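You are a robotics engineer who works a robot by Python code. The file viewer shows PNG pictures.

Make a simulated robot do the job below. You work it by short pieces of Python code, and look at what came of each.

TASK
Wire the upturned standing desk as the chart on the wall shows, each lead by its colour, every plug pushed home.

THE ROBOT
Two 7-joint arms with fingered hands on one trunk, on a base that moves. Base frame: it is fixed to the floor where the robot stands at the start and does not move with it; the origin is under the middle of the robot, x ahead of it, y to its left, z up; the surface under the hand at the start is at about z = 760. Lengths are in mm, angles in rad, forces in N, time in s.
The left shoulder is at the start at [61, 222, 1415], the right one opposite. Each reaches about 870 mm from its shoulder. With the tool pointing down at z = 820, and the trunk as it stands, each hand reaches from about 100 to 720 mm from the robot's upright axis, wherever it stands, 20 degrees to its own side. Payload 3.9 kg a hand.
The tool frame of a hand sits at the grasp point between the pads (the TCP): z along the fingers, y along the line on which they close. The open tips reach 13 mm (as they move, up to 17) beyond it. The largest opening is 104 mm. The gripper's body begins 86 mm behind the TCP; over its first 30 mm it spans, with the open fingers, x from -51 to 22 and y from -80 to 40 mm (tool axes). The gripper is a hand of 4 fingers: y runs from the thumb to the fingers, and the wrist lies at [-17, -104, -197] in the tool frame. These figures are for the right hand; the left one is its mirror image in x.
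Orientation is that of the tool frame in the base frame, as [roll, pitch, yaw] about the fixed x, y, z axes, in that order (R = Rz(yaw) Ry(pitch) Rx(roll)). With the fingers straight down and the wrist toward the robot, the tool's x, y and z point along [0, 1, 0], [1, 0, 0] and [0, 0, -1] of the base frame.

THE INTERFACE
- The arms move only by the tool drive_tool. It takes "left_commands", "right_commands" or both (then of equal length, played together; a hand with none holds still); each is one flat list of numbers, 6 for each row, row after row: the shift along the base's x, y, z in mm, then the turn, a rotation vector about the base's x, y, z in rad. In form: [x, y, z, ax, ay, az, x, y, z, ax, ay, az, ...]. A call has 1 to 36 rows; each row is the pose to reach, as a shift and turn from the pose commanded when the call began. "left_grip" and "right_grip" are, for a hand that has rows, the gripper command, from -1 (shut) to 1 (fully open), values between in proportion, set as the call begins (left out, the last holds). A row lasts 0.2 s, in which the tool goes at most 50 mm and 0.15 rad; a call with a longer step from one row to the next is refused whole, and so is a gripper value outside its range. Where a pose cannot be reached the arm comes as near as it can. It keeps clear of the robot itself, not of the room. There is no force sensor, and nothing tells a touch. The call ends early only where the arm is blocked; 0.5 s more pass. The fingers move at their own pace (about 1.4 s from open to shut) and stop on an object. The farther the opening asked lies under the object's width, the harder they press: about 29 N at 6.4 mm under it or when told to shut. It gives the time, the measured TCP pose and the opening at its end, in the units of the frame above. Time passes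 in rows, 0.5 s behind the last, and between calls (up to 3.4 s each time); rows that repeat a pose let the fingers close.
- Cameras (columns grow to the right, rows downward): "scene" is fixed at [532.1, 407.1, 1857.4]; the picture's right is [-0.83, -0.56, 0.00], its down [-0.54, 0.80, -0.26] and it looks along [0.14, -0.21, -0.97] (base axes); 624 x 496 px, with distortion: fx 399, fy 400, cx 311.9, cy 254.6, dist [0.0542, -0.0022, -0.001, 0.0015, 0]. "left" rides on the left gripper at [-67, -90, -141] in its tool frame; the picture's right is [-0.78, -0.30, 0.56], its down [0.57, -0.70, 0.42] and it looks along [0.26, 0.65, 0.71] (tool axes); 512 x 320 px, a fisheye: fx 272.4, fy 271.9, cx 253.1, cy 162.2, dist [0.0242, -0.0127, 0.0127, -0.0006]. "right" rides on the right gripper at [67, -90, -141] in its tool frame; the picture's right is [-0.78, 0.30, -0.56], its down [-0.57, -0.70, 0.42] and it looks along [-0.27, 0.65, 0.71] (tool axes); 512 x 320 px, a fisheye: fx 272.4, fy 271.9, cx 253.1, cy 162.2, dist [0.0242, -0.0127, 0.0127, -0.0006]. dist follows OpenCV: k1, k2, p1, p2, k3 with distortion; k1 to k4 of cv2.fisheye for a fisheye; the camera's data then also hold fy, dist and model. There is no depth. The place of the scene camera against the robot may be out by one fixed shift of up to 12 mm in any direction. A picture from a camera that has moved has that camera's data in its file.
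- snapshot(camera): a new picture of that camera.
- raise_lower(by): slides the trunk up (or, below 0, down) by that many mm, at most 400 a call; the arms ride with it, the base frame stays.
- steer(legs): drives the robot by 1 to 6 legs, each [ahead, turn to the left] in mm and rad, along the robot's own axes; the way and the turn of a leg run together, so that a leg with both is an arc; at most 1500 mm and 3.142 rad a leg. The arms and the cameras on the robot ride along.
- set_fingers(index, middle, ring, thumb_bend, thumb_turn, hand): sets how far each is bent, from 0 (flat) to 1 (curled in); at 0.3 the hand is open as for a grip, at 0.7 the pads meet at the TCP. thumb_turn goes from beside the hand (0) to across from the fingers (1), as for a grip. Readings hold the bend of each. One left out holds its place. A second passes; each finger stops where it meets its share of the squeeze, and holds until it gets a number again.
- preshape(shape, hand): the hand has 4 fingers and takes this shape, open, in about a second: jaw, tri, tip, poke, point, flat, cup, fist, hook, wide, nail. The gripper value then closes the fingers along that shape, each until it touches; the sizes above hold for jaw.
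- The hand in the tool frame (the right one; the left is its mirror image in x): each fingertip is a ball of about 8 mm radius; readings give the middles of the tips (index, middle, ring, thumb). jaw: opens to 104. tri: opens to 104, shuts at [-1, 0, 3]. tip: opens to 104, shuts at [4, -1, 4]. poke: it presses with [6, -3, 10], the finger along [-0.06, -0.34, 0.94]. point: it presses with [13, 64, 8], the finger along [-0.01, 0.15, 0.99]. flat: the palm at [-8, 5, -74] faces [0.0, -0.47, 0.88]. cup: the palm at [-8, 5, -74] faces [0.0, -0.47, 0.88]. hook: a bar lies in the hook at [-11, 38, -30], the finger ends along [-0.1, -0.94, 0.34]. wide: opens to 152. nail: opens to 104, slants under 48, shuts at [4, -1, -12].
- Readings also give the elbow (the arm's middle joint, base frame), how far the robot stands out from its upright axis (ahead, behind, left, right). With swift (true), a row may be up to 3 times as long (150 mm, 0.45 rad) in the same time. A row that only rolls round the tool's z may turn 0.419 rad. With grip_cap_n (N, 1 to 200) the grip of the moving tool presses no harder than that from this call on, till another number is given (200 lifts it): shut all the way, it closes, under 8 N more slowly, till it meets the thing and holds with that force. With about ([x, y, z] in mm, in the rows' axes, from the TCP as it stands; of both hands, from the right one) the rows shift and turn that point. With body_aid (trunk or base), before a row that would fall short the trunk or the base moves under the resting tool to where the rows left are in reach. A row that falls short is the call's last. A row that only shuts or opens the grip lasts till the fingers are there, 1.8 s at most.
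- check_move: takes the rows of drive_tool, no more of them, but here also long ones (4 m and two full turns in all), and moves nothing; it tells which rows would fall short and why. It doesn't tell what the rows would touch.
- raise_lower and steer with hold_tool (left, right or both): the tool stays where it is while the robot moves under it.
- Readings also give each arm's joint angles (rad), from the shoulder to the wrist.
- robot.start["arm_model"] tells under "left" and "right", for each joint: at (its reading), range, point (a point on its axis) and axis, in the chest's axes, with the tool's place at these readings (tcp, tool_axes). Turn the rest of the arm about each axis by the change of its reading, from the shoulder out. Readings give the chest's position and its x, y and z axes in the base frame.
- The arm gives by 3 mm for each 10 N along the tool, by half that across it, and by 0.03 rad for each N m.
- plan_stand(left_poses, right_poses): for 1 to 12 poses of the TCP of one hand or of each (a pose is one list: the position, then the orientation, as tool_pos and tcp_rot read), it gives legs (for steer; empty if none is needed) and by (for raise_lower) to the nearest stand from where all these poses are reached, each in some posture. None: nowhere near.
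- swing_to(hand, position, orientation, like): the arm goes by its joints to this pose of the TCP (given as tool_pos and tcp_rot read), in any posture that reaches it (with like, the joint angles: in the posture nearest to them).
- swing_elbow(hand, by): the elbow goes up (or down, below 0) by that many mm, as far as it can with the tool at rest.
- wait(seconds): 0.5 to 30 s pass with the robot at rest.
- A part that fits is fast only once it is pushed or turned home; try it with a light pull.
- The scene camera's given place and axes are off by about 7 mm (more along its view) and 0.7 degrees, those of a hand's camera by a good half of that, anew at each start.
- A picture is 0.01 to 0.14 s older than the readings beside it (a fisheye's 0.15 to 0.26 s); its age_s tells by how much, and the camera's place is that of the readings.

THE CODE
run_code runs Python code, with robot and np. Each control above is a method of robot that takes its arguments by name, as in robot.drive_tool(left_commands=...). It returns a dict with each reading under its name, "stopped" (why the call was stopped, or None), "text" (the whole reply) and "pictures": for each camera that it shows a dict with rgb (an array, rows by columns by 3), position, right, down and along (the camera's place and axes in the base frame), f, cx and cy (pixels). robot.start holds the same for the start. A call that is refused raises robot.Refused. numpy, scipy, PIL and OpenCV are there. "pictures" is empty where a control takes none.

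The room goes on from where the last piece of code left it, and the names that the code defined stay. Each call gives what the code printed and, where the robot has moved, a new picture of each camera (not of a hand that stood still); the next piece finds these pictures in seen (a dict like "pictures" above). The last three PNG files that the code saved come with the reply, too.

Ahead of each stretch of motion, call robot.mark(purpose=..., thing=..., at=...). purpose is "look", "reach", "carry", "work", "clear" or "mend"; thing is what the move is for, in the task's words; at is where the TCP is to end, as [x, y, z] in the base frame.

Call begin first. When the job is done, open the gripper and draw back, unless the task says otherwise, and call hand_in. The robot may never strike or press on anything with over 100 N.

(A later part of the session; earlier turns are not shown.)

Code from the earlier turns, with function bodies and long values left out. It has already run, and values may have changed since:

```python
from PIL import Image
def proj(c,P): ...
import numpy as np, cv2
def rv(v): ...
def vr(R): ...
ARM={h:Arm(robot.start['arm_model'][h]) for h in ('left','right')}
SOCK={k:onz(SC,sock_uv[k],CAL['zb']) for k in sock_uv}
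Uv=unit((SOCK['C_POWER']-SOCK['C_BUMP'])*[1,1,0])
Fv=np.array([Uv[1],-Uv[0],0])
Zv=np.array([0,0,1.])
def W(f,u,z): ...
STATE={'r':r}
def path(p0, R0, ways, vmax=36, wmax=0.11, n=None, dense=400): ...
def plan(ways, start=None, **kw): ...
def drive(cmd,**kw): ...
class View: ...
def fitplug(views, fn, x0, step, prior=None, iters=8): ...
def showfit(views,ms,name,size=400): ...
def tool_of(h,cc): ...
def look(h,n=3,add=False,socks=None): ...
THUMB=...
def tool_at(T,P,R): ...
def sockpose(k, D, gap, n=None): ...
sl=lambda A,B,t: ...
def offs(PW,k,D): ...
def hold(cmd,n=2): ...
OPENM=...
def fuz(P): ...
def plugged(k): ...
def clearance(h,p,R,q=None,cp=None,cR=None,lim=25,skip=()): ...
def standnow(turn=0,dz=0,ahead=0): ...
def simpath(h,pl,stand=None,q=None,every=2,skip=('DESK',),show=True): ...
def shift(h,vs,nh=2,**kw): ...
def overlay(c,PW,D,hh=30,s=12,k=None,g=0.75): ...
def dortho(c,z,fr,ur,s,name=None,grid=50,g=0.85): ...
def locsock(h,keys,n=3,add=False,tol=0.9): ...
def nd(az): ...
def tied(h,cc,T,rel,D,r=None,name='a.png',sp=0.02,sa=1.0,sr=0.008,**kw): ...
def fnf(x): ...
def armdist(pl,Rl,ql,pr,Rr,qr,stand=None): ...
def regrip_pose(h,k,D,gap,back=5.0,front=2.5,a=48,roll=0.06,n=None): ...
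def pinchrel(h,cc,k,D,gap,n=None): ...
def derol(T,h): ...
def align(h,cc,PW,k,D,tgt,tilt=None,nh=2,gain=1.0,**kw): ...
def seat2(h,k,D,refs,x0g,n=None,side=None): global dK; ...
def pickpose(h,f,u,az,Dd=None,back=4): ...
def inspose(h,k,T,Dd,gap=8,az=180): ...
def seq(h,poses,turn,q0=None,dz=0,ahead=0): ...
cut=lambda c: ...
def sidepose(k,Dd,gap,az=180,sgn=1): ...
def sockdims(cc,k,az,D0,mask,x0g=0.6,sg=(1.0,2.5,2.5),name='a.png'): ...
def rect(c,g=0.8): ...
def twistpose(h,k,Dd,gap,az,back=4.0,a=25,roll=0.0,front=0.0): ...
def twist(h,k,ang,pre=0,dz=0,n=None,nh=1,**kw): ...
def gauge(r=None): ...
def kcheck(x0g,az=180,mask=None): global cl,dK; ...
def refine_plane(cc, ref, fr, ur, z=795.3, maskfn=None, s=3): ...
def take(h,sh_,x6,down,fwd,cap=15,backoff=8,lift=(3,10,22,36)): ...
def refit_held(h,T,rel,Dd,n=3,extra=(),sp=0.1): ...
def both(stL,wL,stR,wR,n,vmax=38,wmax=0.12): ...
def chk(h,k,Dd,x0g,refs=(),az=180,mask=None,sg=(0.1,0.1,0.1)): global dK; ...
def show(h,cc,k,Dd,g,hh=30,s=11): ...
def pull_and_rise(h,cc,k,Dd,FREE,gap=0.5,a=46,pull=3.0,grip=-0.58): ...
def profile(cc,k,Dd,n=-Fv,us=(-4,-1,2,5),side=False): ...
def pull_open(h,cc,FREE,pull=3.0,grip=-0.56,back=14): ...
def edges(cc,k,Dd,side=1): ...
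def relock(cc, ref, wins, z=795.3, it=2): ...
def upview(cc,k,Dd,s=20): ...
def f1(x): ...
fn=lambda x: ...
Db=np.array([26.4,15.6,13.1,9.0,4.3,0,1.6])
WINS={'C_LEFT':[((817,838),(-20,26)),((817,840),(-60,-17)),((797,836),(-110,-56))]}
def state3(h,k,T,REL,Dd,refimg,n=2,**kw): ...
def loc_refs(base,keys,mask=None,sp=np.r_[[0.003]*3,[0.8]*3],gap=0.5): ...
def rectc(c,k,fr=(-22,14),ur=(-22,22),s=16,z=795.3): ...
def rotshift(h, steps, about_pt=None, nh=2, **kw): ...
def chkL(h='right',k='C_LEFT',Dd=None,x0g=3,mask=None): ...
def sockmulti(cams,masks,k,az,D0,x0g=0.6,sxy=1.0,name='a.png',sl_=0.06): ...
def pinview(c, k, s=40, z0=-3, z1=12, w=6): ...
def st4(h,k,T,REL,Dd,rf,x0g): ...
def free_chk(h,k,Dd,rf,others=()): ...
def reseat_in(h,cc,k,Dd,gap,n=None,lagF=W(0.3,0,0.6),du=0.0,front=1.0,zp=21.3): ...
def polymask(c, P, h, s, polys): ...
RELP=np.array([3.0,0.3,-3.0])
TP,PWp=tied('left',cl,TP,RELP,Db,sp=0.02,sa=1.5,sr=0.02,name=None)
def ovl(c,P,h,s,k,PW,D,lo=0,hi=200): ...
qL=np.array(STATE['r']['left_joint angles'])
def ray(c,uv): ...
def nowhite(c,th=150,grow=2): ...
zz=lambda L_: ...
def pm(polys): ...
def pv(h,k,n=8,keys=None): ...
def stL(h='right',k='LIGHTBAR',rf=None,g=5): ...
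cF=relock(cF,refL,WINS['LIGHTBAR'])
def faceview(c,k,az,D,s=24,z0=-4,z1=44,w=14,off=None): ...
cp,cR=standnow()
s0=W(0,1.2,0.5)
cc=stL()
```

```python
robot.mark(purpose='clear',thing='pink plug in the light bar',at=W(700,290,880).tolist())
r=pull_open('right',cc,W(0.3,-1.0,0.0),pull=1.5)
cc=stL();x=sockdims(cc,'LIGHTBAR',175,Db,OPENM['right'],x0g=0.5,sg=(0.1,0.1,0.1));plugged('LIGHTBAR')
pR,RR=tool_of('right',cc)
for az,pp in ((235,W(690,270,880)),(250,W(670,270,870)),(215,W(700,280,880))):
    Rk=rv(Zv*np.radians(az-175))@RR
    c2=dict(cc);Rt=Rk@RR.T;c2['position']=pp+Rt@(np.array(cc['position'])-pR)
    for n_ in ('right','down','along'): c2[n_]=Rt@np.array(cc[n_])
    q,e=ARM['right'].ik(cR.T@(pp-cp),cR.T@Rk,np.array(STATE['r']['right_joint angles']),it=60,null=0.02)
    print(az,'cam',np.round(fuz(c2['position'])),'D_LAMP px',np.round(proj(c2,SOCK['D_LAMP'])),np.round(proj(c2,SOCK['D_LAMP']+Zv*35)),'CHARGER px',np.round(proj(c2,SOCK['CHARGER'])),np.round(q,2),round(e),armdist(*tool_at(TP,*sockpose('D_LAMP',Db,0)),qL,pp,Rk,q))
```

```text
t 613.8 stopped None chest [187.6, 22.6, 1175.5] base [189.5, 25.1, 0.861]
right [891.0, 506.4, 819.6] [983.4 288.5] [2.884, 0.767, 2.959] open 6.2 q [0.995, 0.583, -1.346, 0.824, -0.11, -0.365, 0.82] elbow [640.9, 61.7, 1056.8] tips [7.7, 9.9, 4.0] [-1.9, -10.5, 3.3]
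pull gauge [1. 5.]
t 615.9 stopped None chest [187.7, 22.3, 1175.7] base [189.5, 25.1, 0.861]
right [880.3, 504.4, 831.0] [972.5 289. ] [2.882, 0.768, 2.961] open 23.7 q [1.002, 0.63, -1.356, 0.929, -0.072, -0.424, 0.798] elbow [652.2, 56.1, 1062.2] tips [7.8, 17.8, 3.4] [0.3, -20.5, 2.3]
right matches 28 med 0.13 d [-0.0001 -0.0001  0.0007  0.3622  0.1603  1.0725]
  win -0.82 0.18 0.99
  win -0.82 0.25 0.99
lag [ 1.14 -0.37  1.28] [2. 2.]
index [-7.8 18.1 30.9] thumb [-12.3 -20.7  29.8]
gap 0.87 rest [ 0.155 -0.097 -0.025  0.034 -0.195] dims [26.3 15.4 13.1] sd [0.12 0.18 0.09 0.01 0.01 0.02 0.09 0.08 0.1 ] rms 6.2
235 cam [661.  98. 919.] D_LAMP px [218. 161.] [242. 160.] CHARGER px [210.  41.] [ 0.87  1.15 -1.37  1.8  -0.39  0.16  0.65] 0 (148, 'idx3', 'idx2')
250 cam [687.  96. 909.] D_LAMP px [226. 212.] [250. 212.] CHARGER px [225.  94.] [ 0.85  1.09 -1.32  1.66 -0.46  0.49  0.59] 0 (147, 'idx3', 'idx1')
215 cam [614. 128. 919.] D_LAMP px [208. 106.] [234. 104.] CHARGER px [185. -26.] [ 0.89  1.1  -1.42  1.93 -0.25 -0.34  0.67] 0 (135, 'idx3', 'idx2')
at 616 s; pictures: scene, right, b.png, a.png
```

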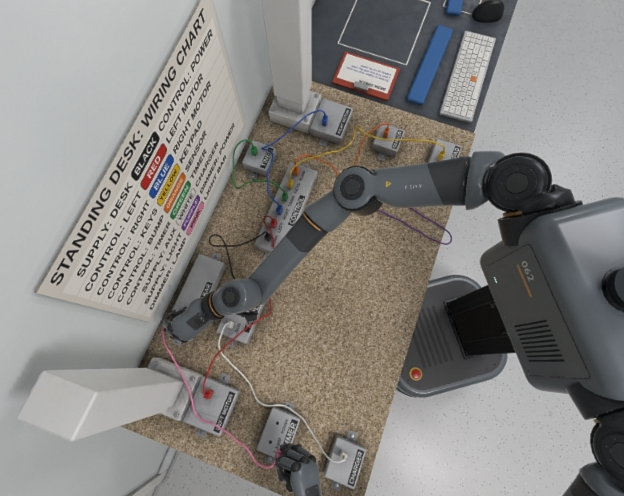

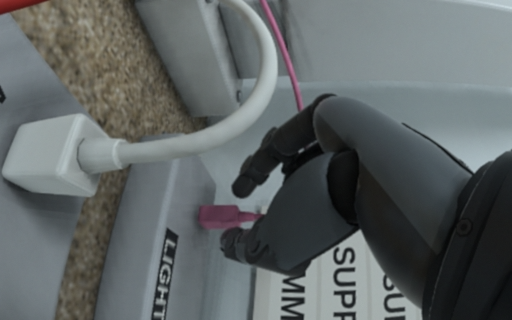

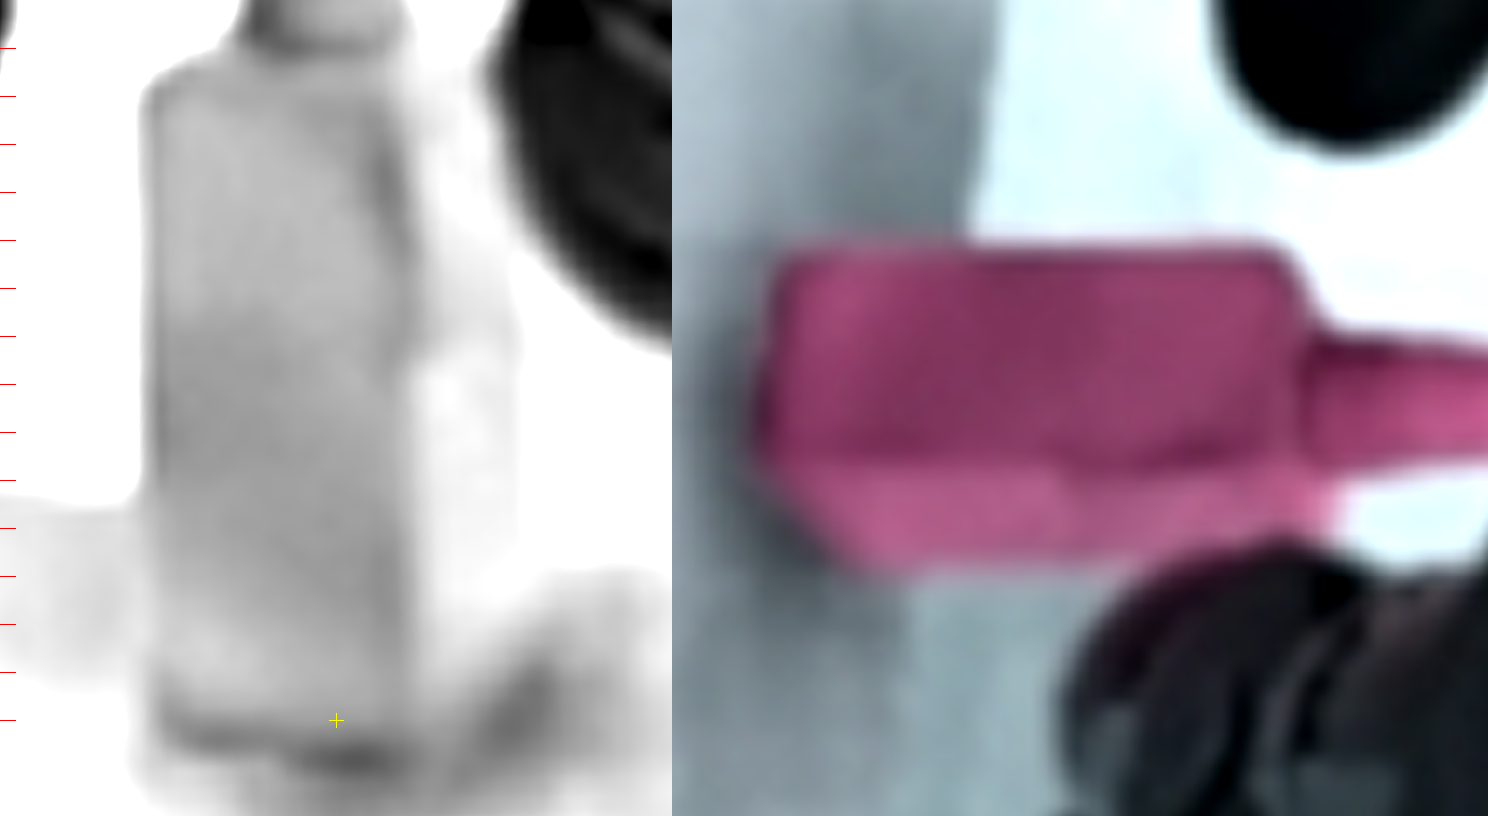

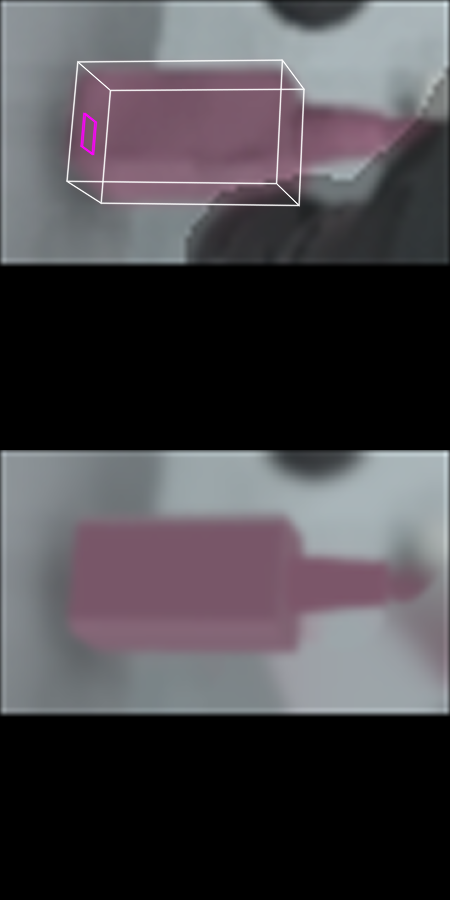

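```python
cl=look('left',5);pL,RL=tool_of('left',cl)
for i in range(2): TP,PWl=tied('left',cl,TP,RELP,Db,name='a.png',sa=2,sp=0.1,sr=0.02)
print('angle',np.degrees(np.arccos(TP[1][2,0])),offs(PWl,'D_LAMP',Db),STATE['r']['left_opening'],STATE['r']['left_fingertips'])
Image.fromarray(overlay(cl,PWl,Db)).save('b.png')
for az in (180,170,160):
    pHL,RHL=tool_at(TP,*sockpose('D_LAMP',Db,10,n=nd(az)))
    for dz in (0,-20):
        q,e=ARM['left'].ik(cR.T@(pHL+Zv*dz-cp),cR.T@RHL,np.array(STATE['r']['left_joint angles']),it=40,null=0.02)
        print(az,np.round(fuz(pHL+Zv*dz)),'cam',np.round(fuz(pHL+Zv*dz+RHL@np.array([-67,-90,-141]))),np.round(q,2),round(e),clearance('left',pHL+Zv*dz,RHL,q,cp,cR,lim=45,skip=('DESK','DIMMER')))
print('now cam',np.round(fuz(cl['position'])),np.round(fuz(RL@TP[1][:,2]),2))
```

```text
left matches 113 med 0.11 d [ 0.0006  0.0033 -0.0001  0.7006  3.3125 -1.1191]
in hand change [-0.271 -0.189 -0.08   0.019  0.037  0.037] sd [0.085 0.105 0.175 0.015 0.02  0.01 ] rms [7.7]
rel [ 2.84 -0.05 -2.98]
in hand change [-0.147 -0.198 -0.134  0.017  0.039  0.015] sd [0.087 0.104 0.172 0.015 0.017 0.009] rms [7.8]
rel [ 2.97  0.01 -3.02]
angle 44.651216865952065 (array([-30.1 ,  -2.21,  67.66]), array([ 0.076, -0.054,  0.04 ])) 11.5 [[-8.2, 11.8, 3.3], [10.3, -2.0, -58.2], [30.7, -5.9, -63.5], [0.7, -14.9, 3.2]]
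180 [645. 472. 836.] cam [479. 534. 871.] [ 0.65  0.72 -0.73  1.   -0.92  1.01  0.69] 0 {}
180 [645. 472. 816.] cam [479. 534. 851.] [ 0.64  0.69 -0.73  0.94 -0.91  1.01  0.64] 0 {'CHARGERBOX': ('cam', 44)}
170 [645. 473. 836.] cam [493. 562. 871.] [ 0.77  0.66 -0.78  0.78 -0.88  1.23  0.54] 0 {}
170 [645. 473. 816.] cam [493. 562. 851.] [ 0.77  0.62 -0.79  0.71 -0.87  1.24  0.49] 0 {}
160 [645. 473. 836.] cam [511. 588. 871.] [ 0.92  0.55 -0.87  0.45 -0.85  1.48  0.37] 0 {}
160 [645. 473. 816.] cam [511. 588. 851.] [ 0.95  0.48 -0.89  0.31 -0.83  1.51  0.29] 0 {}
now cam [451. 542. 912.] [-1.    0.04 -0.08]
at 616 s; pictures: a.png, b.png
```

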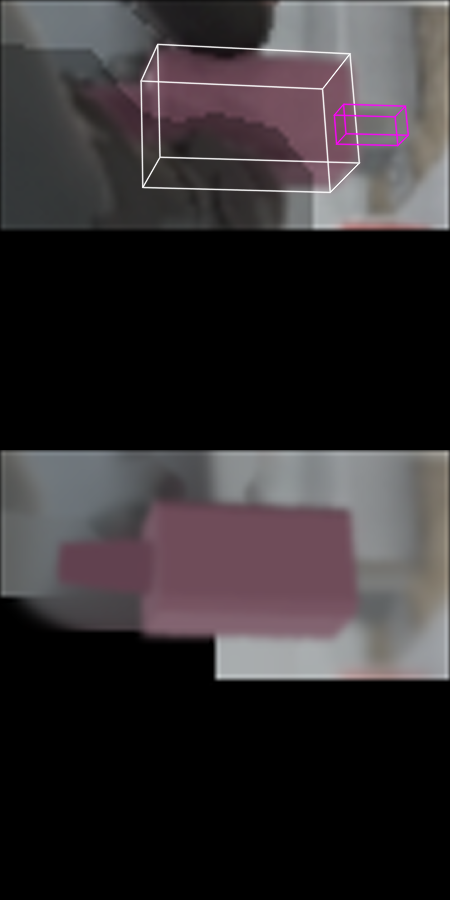

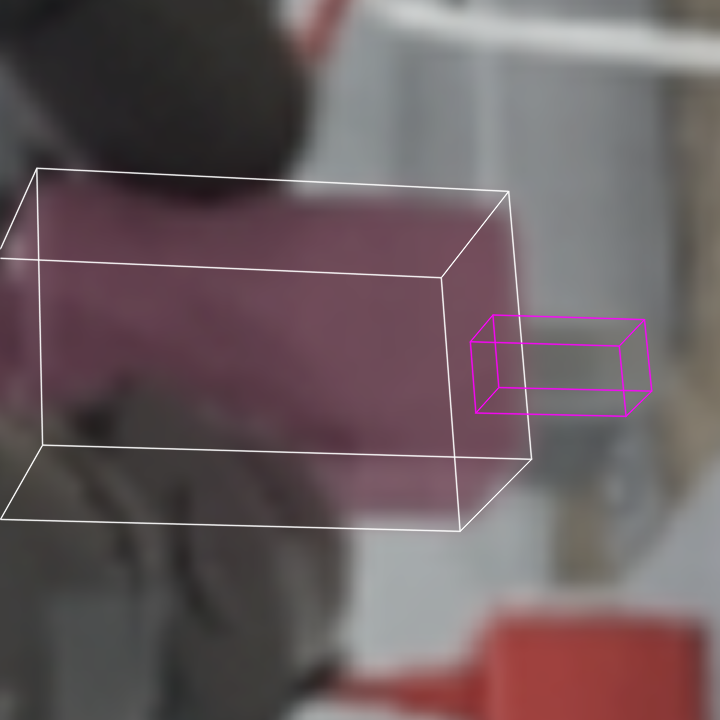

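```python
pHL,RHL=tool_at(TP,*sockpose('D_LAMP',Db,10,n=nd(180)))
Rk=rv(Zv*np.radians(222-175))@RR;pk=W(715,322,868)
waysR=[(pR-RR[:,2]*35+Zv*18,RR),(W(895,288,918),RR),(W(785,305,915),sl(RR,Rk,0.6)),(pk,Rk)]
waysL=[(W(640,472,868),RHL),(pHL,RHL)]
cmd=hold(plan({'right':waysR,'left':waysL},start={'right':(pR,RR),'left':(pL,RL)}),2);print(len(cmd['right_commands'])//6)
simpath('right',path(pR,RR,waysR),skip=('DESK','LIGHTBARBOX'))
print(robot.check_move(**cmd)['text'][:200])
```

```text
15
0 [968. 289. 845.] [ 1.01  0.67 -1.35  1.   -0.03 -0.46  0.76] e 0 elb [ 650. -100. 1070.] {'P_LIGHTBAR': ('idx1', 12), 'Q_LIGHTBAR': ('idx1', 7)}
2 [929. 289. 896.] [ 1.05  0.81 -1.35  1.33  0.08 -0.66  0.7 ] e 0 elb [ 665. -131. 1098.] {}
4 [876. 290. 918.] [ 1.03  0.91 -1.34  1.58  0.08 -0.74  0.67] e 0 elb [ 668. -157. 1108.] {}
6 [830. 296. 917.] [ 1.    0.98 -1.35  1.71  0.05 -0.6   0.61] e 0 elb [ 667. -180. 1112.] {}
8 [785. 305. 915.] [ 0.99  1.03 -1.37  1.79  0.03 -0.45  0.55] e 0 elb [ 667. -193. 1116.] {}
10 [740. 316. 891.] [ 0.95  1.01 -1.39  1.78 -0.02 -0.27  0.48] e 0 elb [ 664. -194. 1105.] {}
12 [715. 322. 868.] [ 0.91  0.97 -1.4   1.74 -0.06 -0.16  0.43] e 0 elb [ 660. -191. 1092.] {}
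every row is in reach
left fingertips at the last pose, as now bent (base frame): [[523.0, 591.0, 832.0], [486.0, 602.0, 885.0], [491.0, 612.0, 901.0], [516.0, 618.0, 833.0]]
right fingertips at the l
at 616 s; pictures: scene
```

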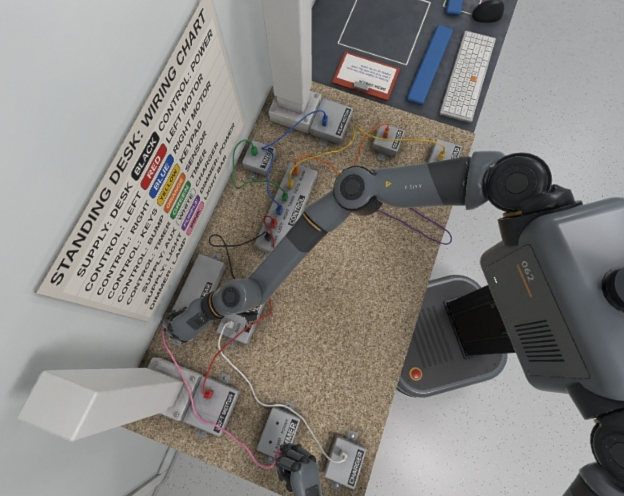

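```python
robot.mark(purpose='carry',thing='pink plug to the dimmer LAMP socket',at=pHL.tolist())
r=drive(cmd);STATE['cmd']=(pHL,RHL)
cl=locsock('left',['D_LAMP','D_POWER'],n=8);refD=cl
cr=locsock('right',['D_LAMP','D_POWER'],n=8);refDr=cr
p2,R2=tool_of('left',cl);print('lag',np.round(fuz(p2-pHL),2),gauge())
for i in range(2): TP,PWl=tied('left',cl,TP,RELP,Db,name=None,sa=2,sp=0.1,sr=0.02)
print('TIP',*offs(PWl,'D_LAMP',Db));pinchrel('left',cl,'D_LAMP',Db,0)
Image.fromarray(np.hstack([ovl(cl,SOCK['D_LAMP']+Zv*18,40,9,'D_LAMP',PWl,Db)[0],ovl(cr,SOCK['D_LAMP']+Zv*18,24,15,'D_LAMP',PWl,Db)[0]])).save('b.png')
Image.fromarray(dortho(cl,795.3,(590,680),(385,510),6,grid=10)).save('a.png')
```

```text
t 619.2 stopped None chest [188.6, 21.9, 1175.7] base [189.5, 25.1, 0.861]
left [520.9, 604.3, 837.0] [645.6 468.7] [2.835, -0.733, 0.689] open 11.5 q [0.646, 0.719, -0.724, 1.009, -0.922, 1.0, 0.689] elbow [74.1, 465.7, 1016.8] tips [-8.2, 11.8, 3.3] [0.7, -14.9, 3.2]
right [620.8, 477.7, 868.9] [713.8 322.5] [2.88, 0.764, -2.507] open 23.7 q [0.925, 0.976, -1.41, 1.735, -0.113, -0.157, 0.497] elbow [687.1, -33.6, 1096.3] tips [7.8, 17.8, 3.4] [0.3, -20.5, 2.3]
{'D_LAMP': ([-0.05, -0.16], [-0.14, 0.06], 1.8), 'D_POWER': ([-0.01, -0.28], [-0.22, -0.05], 2.2)}
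left matches 93 med 0.13 d [-0.0013  0.003  -0.0013  1.2533  2.7929 -1.5618]
{'D_LAMP': ([0.03, -0.23], [0.17, -0.27], 2.3), 'D_POWER': ([0.07, -0.11], [0.22, -0.11], 2.5)}
right matches 122 med 0.11 d [-0.0035  0.003  -0.0029 -0.1962  0.6243  1.3422]
lag [ 0.47 -0.01 -0.67] [1. 2.]
in hand change [ 0.068 -0.071 -0.29   0.005 -0.034 -0.046] sd [0.089 0.092 0.162 0.016 0.015 0.007] rms [7.6]
rel [ 2.94  0.35 -3.39]
in hand change [-0.111 -0.022 -0.156  0.019  0.003  0.001] sd [0.083 0.098 0.169 0.015 0.015 0.008] rms [7.7]
rel [ 2.9   0.21 -3.15]
TIP [-0.19  0.94  9.33] [-0.031  0.046 -0.002]
index [ -2.3 -14.1  34.5] thumb [-2.8 14.1 34.5]
at 619 s; pictures: scene, right, left, b.png, a.png
```

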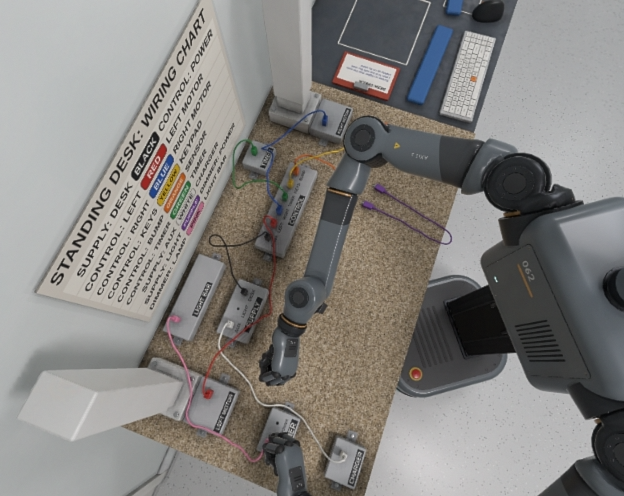

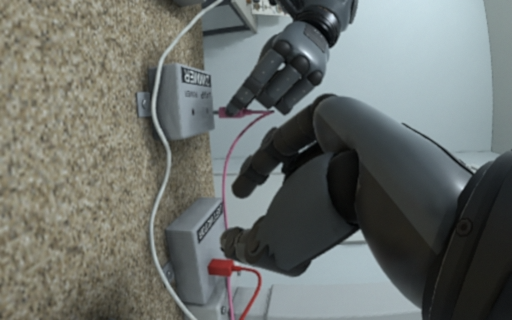

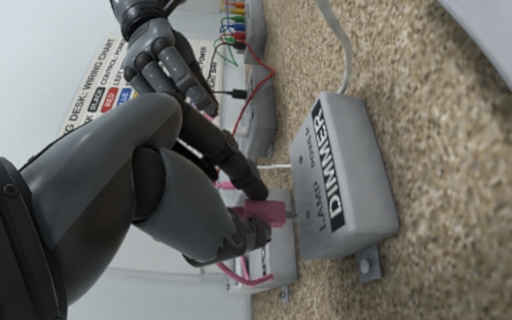

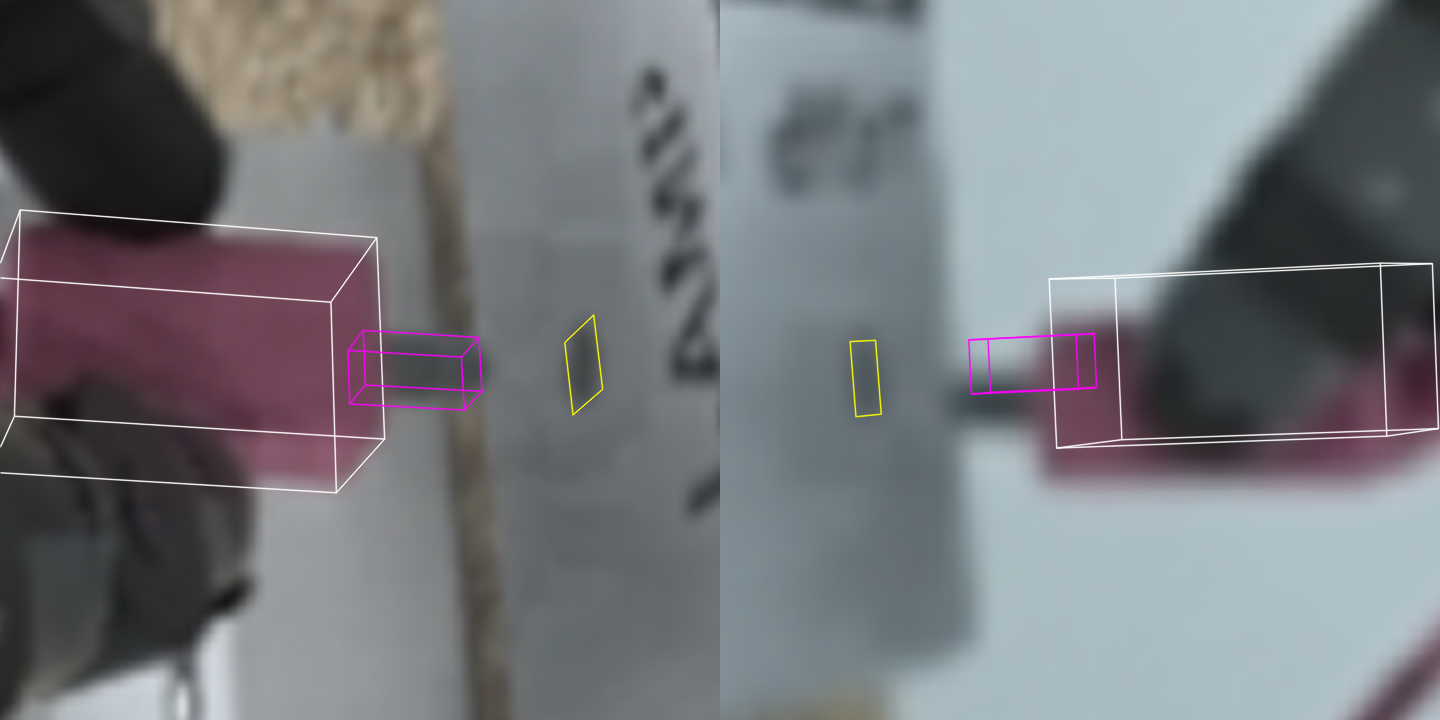

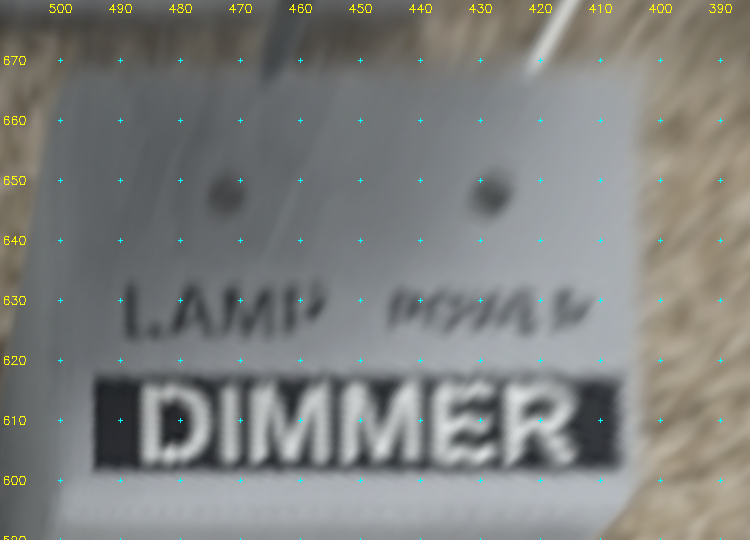

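```python
WINS['D_LAMP']=[((600,619),(465,497)),((600,619),(410,440)),((621,636),(455,492))];WINS['D_POWER']=WINS['D_LAMP']
def fit2(cl,cr,PW0,D,mr=None,name='a.png',h='left',ml=None):
    P0,R0=PW0;f1=lambda x:(P0+R0@x[:3],R0@rv(x[3:6]),D)
    views=[View(cl,P0,R0,D,mask=THUMB[h] if ml is None else ml,ss=3,pad=8),View(cr,P0,R0,D,mask=mr,ss=4,pad=7)]
    fn=lambda x:[f1(x)]*2;sig=np.array([2,2,4,0.02,0.1,0.1])
    x,sd=fitplug(views,fn,np.zeros(6),[.3,.3,.3,.03,.02,.02],prior=lambda x:x/sig,iters=7)
    print('change',np.round(x,3),'sd',np.round(sd,3),'rms',[round(float(v.rms),1) for v in views])
    if name: showfit(views,fn(x),name,450)
    return f1(x)[:2]
mr=~polymask(cr,SOCK['D_LAMP']+Zv*18,24,15,[[(430,340),(430,400),(470,450),(540,462),(600,420),(660,360),(720,320),(720,0),(640,0),(540,150),(460,270)]])
Db2=Db.copy();Db2[3]=10.0
PW2=fit2(cl,cr,(PWl[0]+Fv*2.8-Uv*0.9,PWl[1]),Db2,mr)
print('TIP',*offs(PW2,'D_LAMP',Db2))
Image.fromarray(np.hstack([pinview(cl,'D_LAMP',s=24,z0=-4,z1=30,w=14),pinview(cr,'D_LAMP',s=24,z0=-4,z1=30,w=14)])).save('b.png')
print(np.round(fuz(cl['position']-SOCK['D_LAMP'])),np.round(fuz(cr['position']-SOCK['D_LAMP'])))
```

```text
change [ 1.071  0.466 -0.593  0.001 -0.021 -0.01 ] sd [0.059 0.057 0.069 0.012 0.004 0.005] rms [7.4, 8.2]
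TIP [ 2.65 -0.1   7.26] [-0.052  0.056 -0.002]
[-164.   61.   74.] [   1. -310.  112.]
at 619 s; pictures: a.png, b.png
```

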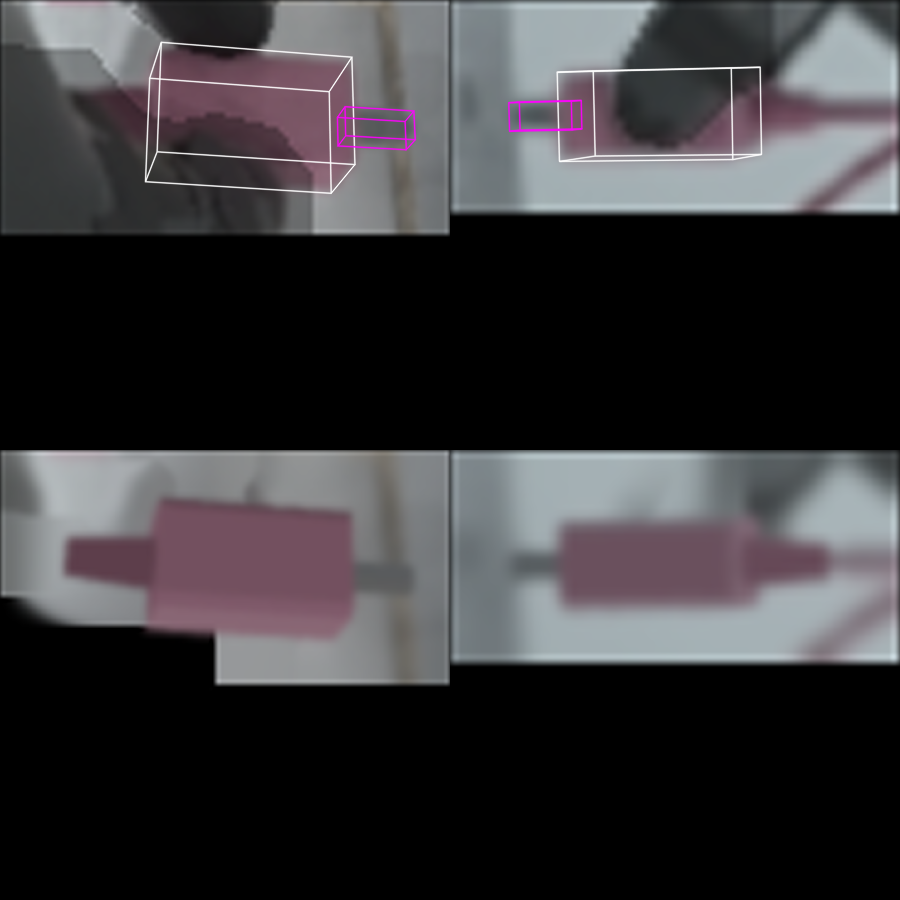

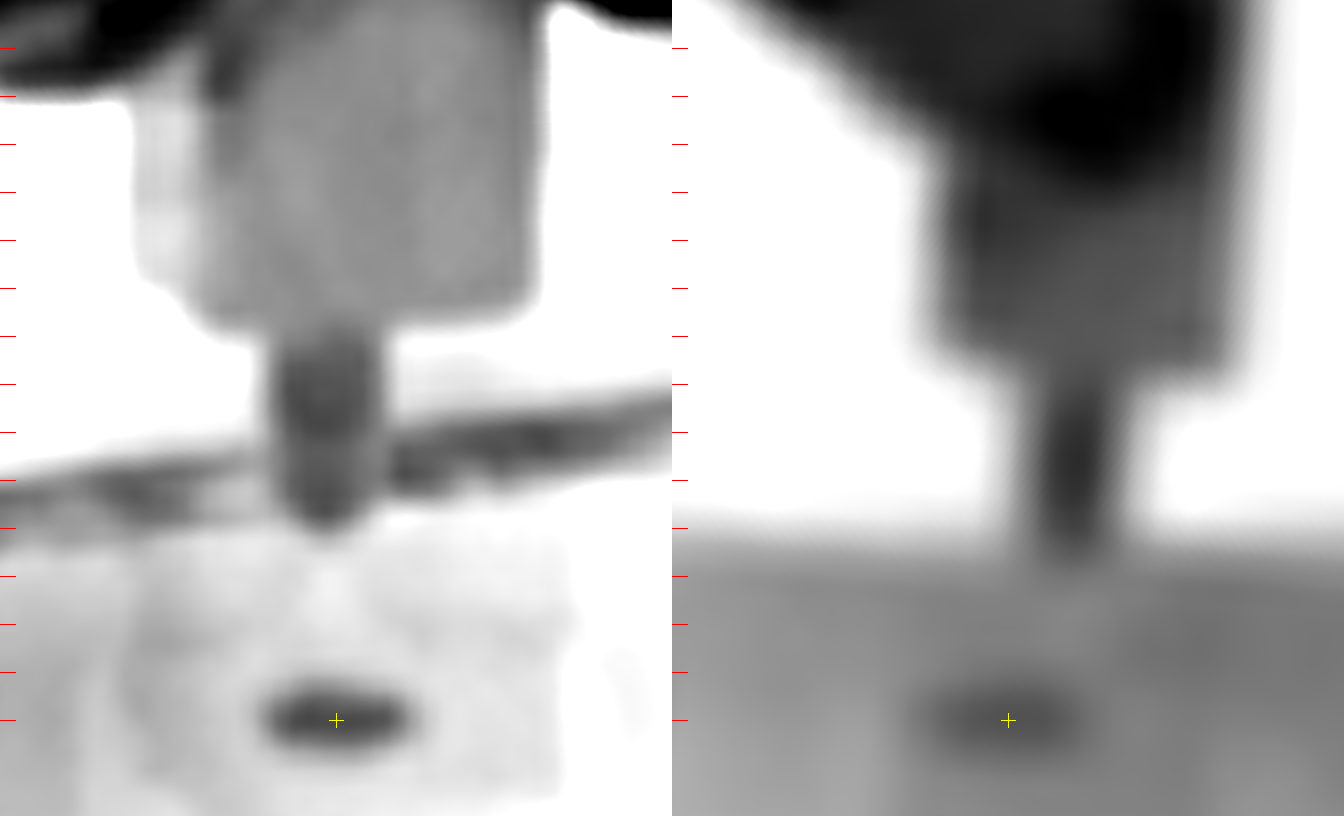

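```python
robot.mark(purpose='work',thing='pink plug into the dimmer LAMP socket',at=(pHL-Zv*18).tolist())
r=align('left',cl,PW2,'D_LAMP',Db2,(0,0.2,2.8))
def two(k,rl,rr,s=24,z1=30):
    cl=relock(look('left',6),rl,WINS[k]);cr=relock(look('right',6),rr,WINS[k][:2])
    p2,R2=tool_of('left',cl);print('lag',np.round(fuz(p2-STATE['cmd'][0]),2),gauge());pinchrel('left',cl,k,Db,0)
    Image.fromarray(np.hstack([pinview(cl,k,s=s,z0=-4,z1=z1,w=14),pinview(cr,k,s=s,z0=-4,z1=z1,w=14)])).save('b.png');return cl,cr
cl,cr=two('D_LAMP',refD,refDr)
```

```text
move [-4.32  2.11 -4.78] turn [-0.056 -0.052 -0.002]
t 620.1 stopped None chest [188.7, 21.8, 1175.7] base [189.5, 25.1, 0.861]
left [517.0, 606.3, 831.1] [642.3 471.5] [2.735, -0.757, 0.756] open 11.5 q [0.614, 0.686, -0.684, 0.962, -0.862, 1.04, 0.606] elbow [77.0, 459.7, 1002.9] tips [-8.2, 11.8, 3.3] [0.7, -14.9, 3.2]
left matches 72 med 0.12 d [ 0.0017  0.0041 -0.0033  0.8696  2.7045 -2.7109]
  win -0.15 0.08 0.99
  win -0.15 -0.08 0.91
  win -0.22 0.12 0.93
right matches 120 med 0.1 d [-0.0013  0.0021 -0.0015 -0.7128  0.5957  1.1184]
  win -0.82 -0.78 0.6
  win -0.12 0.18 0.91
lag [ 1.15  0.65 -0.3 ] [2. 1.]
index [ -5.7 -11.6  30.8] thumb [-6.1 16.5 29.3]
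at 620 s; pictures: scene, left, b.png
```

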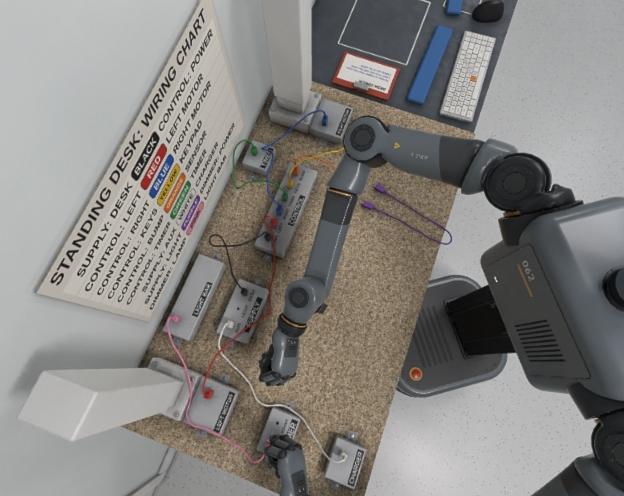

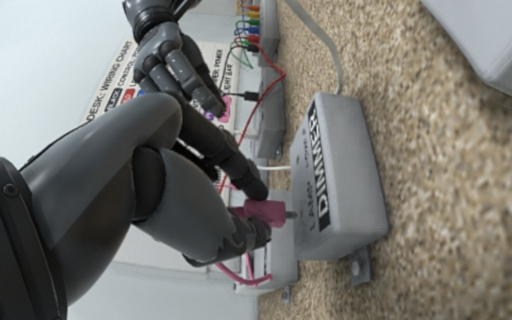

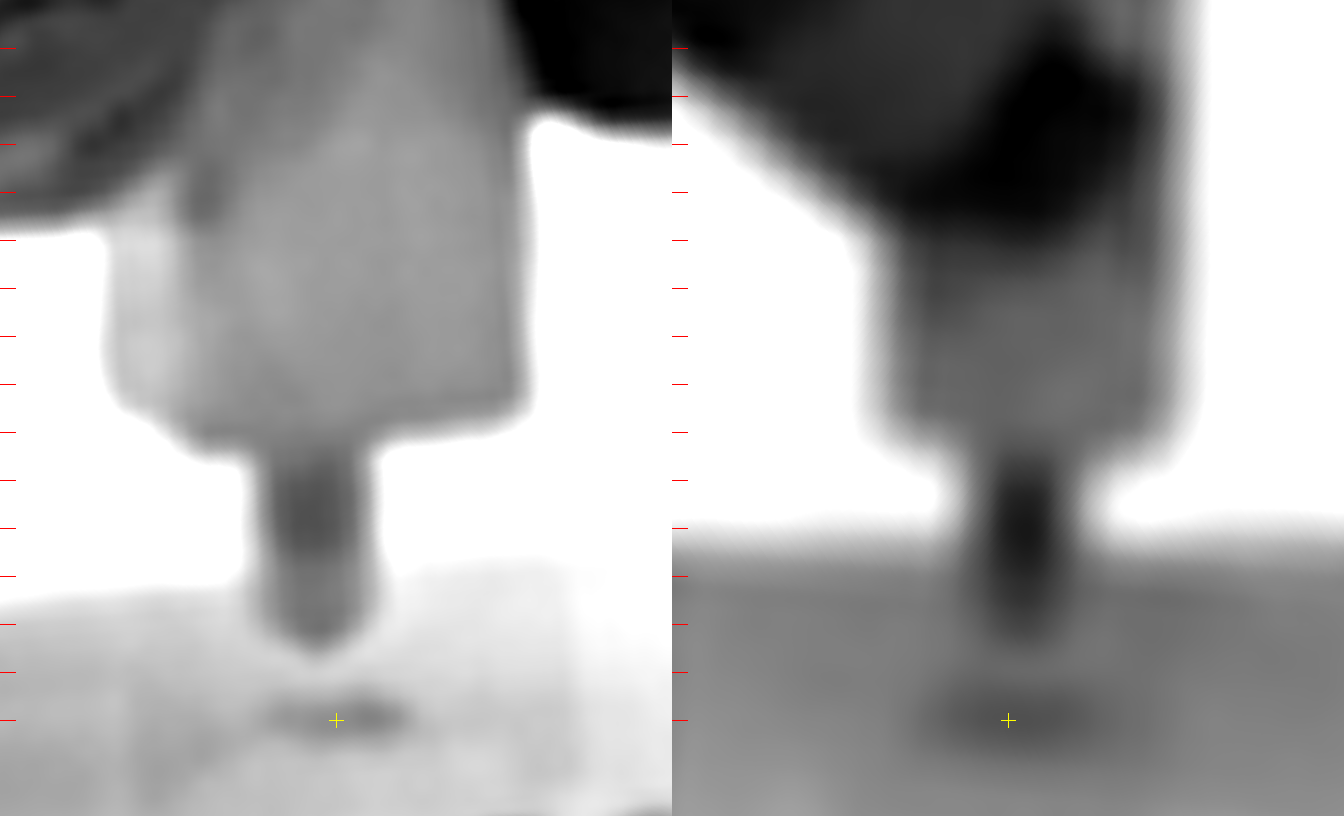

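```python
r=shift('left',[W(-0.5,-1.0,-0.8),W(-0.5,-1.0,-3),W(-0.5,-0.8,-5.5),W(-0.5,-0.3,-8)],nh=1)
cl,cr=two('D_LAMP',refD,refDr)
```

```text
t 621.6 stopped None chest [187.0, 21.0, 1176.0] base [189.5, 25.1, 0.861]
left [515.4, 605.3, 824.9] [640.5 470.9] [2.734, -0.758, 0.755] open 10.5 q [0.609, 0.675, -0.686, 0.944, -0.859, 1.042, 0.585] elbow [79.0, 459.2, 1002.6] tips [-8.2, 11.8, 3.3] [2.1, -11.6, 1.7]
left matches 70 med 0.12 d [-0.0004  0.0028 -0.0014  0.5523  3.2067 -0.8539]
  win -0.25 0.12 0.99
  win -0.22 -0.12 0.86
  win 0.08 -0.05 0.9
right matches 123 med 0.1 d [-0.0015  0.001  -0.0013 -0.3584  0.6339  0.9652]
  win -0.52 -0.78 0.87
  win -0.08 0.08 0.95
lag [ 1.37 -0.24  0.97] [-2. -4.]
index [ -6.  -12.8  24.1] thumb [-5.9 12.8 25.5]
at 622 s; pictures: scene, left, b.png
```

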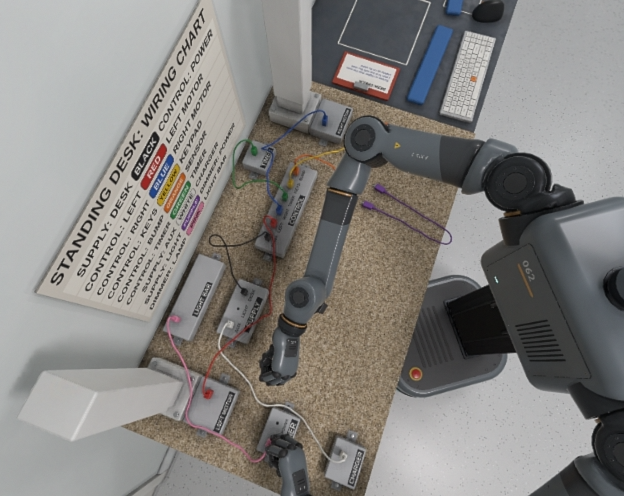

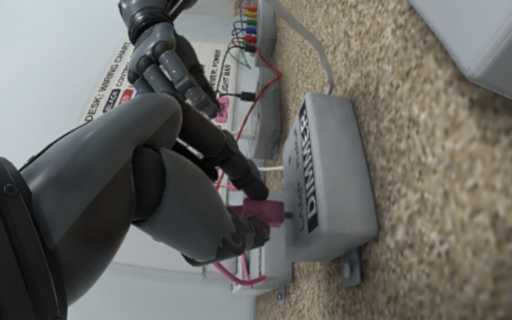

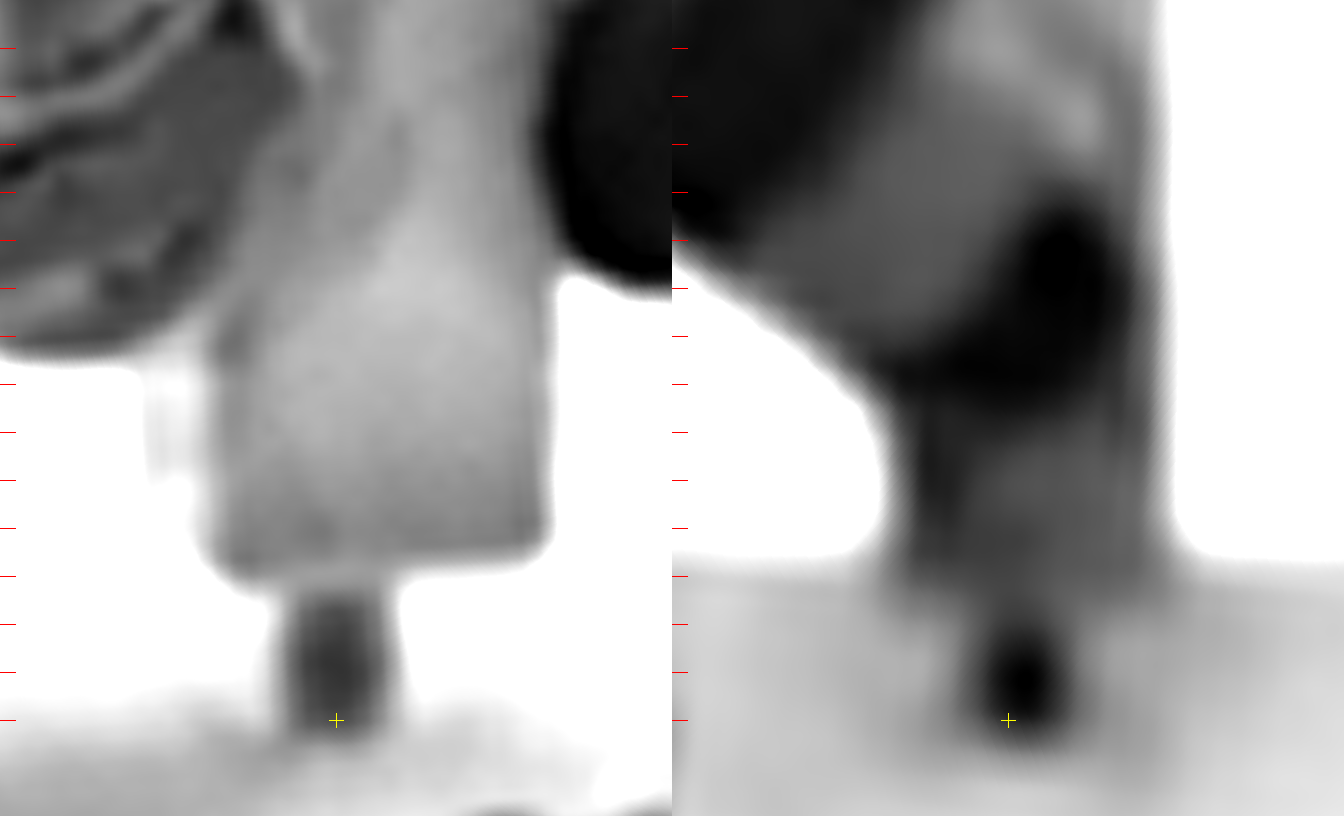

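```python
r=shift('left',[W(0,0.8,-2),W(0,1.7,-4),W(0,2.4,-6)],nh=1)
cl,cr=two('D_LAMP',refD,refDr)
```

```text
t 622.6 stopped None chest [187.5, 20.3, 1176.0] base [189.5, 25.1, 0.861]
left [515.4, 605.3, 823.0] [640.5 470.9] [2.728, -0.757, 0.758] open 10.4 q [0.611, 0.667, -0.686, 0.927, -0.853, 1.052, 0.571] elbow [79.8, 459.0, 1004.3] tips [-8.2, 11.8, 3.3] [3.0, -11.8, 1.3]
left matches 70 med 0.11 d [-0.0007  0.0042 -0.      0.343   2.5965 -2.2867]
  win -0.08 0.12 0.97
  win -0.25 -0.12 0.81
  win -0.18 -0.05 0.84
right matches 120 med 0.09 d [-0.0014  0.0016 -0.001  -0.699   1.0771  2.1209]
  win 0.12 -0.18 0.99
  win -0.02 -0.08 0.99
lag [-0.48 -2.08  5.13] [ -6. -12.]
index [ -7.8 -12.2  22.3] thumb [-7.5 13.9 24.5]
at 623 s; pictures: scene, b.png
```

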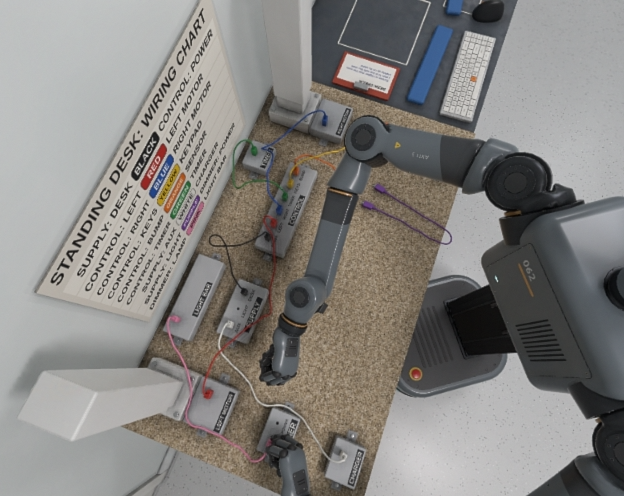

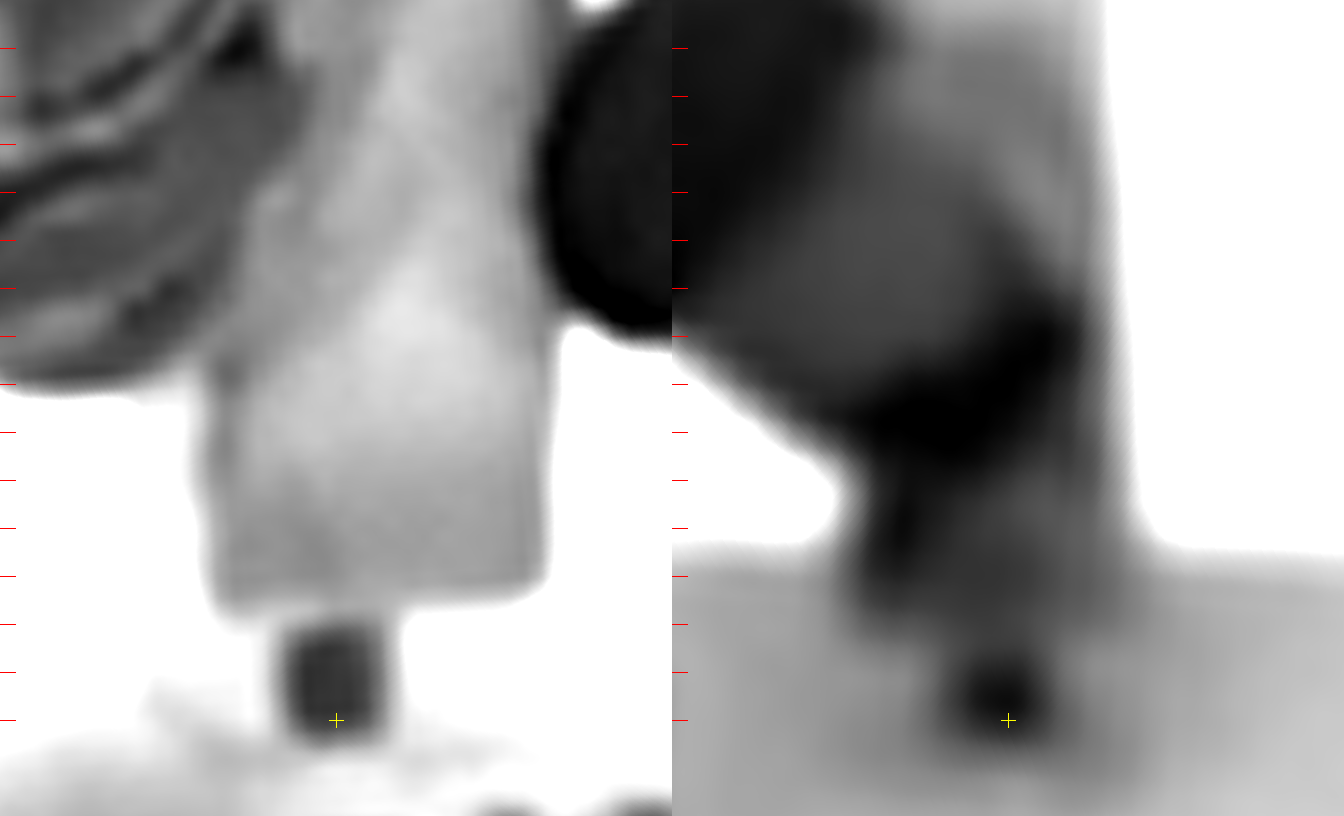

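```python
r=shift('left',[W(1.5,0.2,-0.8),W(2.6,0.8,-2.5),W(3.0,1.2,-4)],nh=1)
cl,cr=two('D_LAMP',refD,refDr)
```

```text
t 623.4 stopped None chest [187.7, 20.1, 1176.0] base [189.5, 25.1, 0.861]
left [515.9, 607.5, 821.1] [641.5 472.9] [2.728, -0.76, 0.756] open 10.5 q [0.62, 0.654, -0.688, 0.901, -0.848, 1.059, 0.559] elbow [86.2, 459.2, 1003.1] tips [-8.2, 11.8, 3.3] [3.0, -11.8, 1.3]
left matches 71 med 0.09 d [-0.0009  0.0036 -0.0018 -0.0514  2.1609 -2.0494]
  win -0.15 0.12 0.98
  win 0.15 -0.15 0.8
  win -0.08 -0.05 0.86
right matches 120 med 0.11 d [-0.0016  0.0015 -0.0005 -0.6877  1.2802  1.8855]
  win 0.55 0.52 0.91
  win -0.08 0.18 0.98
lag [-1.53 -1.9   7.52] [-11. -17.]
index [ -5.9 -10.8  20.6] thumb [-5.6 15.3 22.9]
at 623 s; pictures: scene, b.png
```

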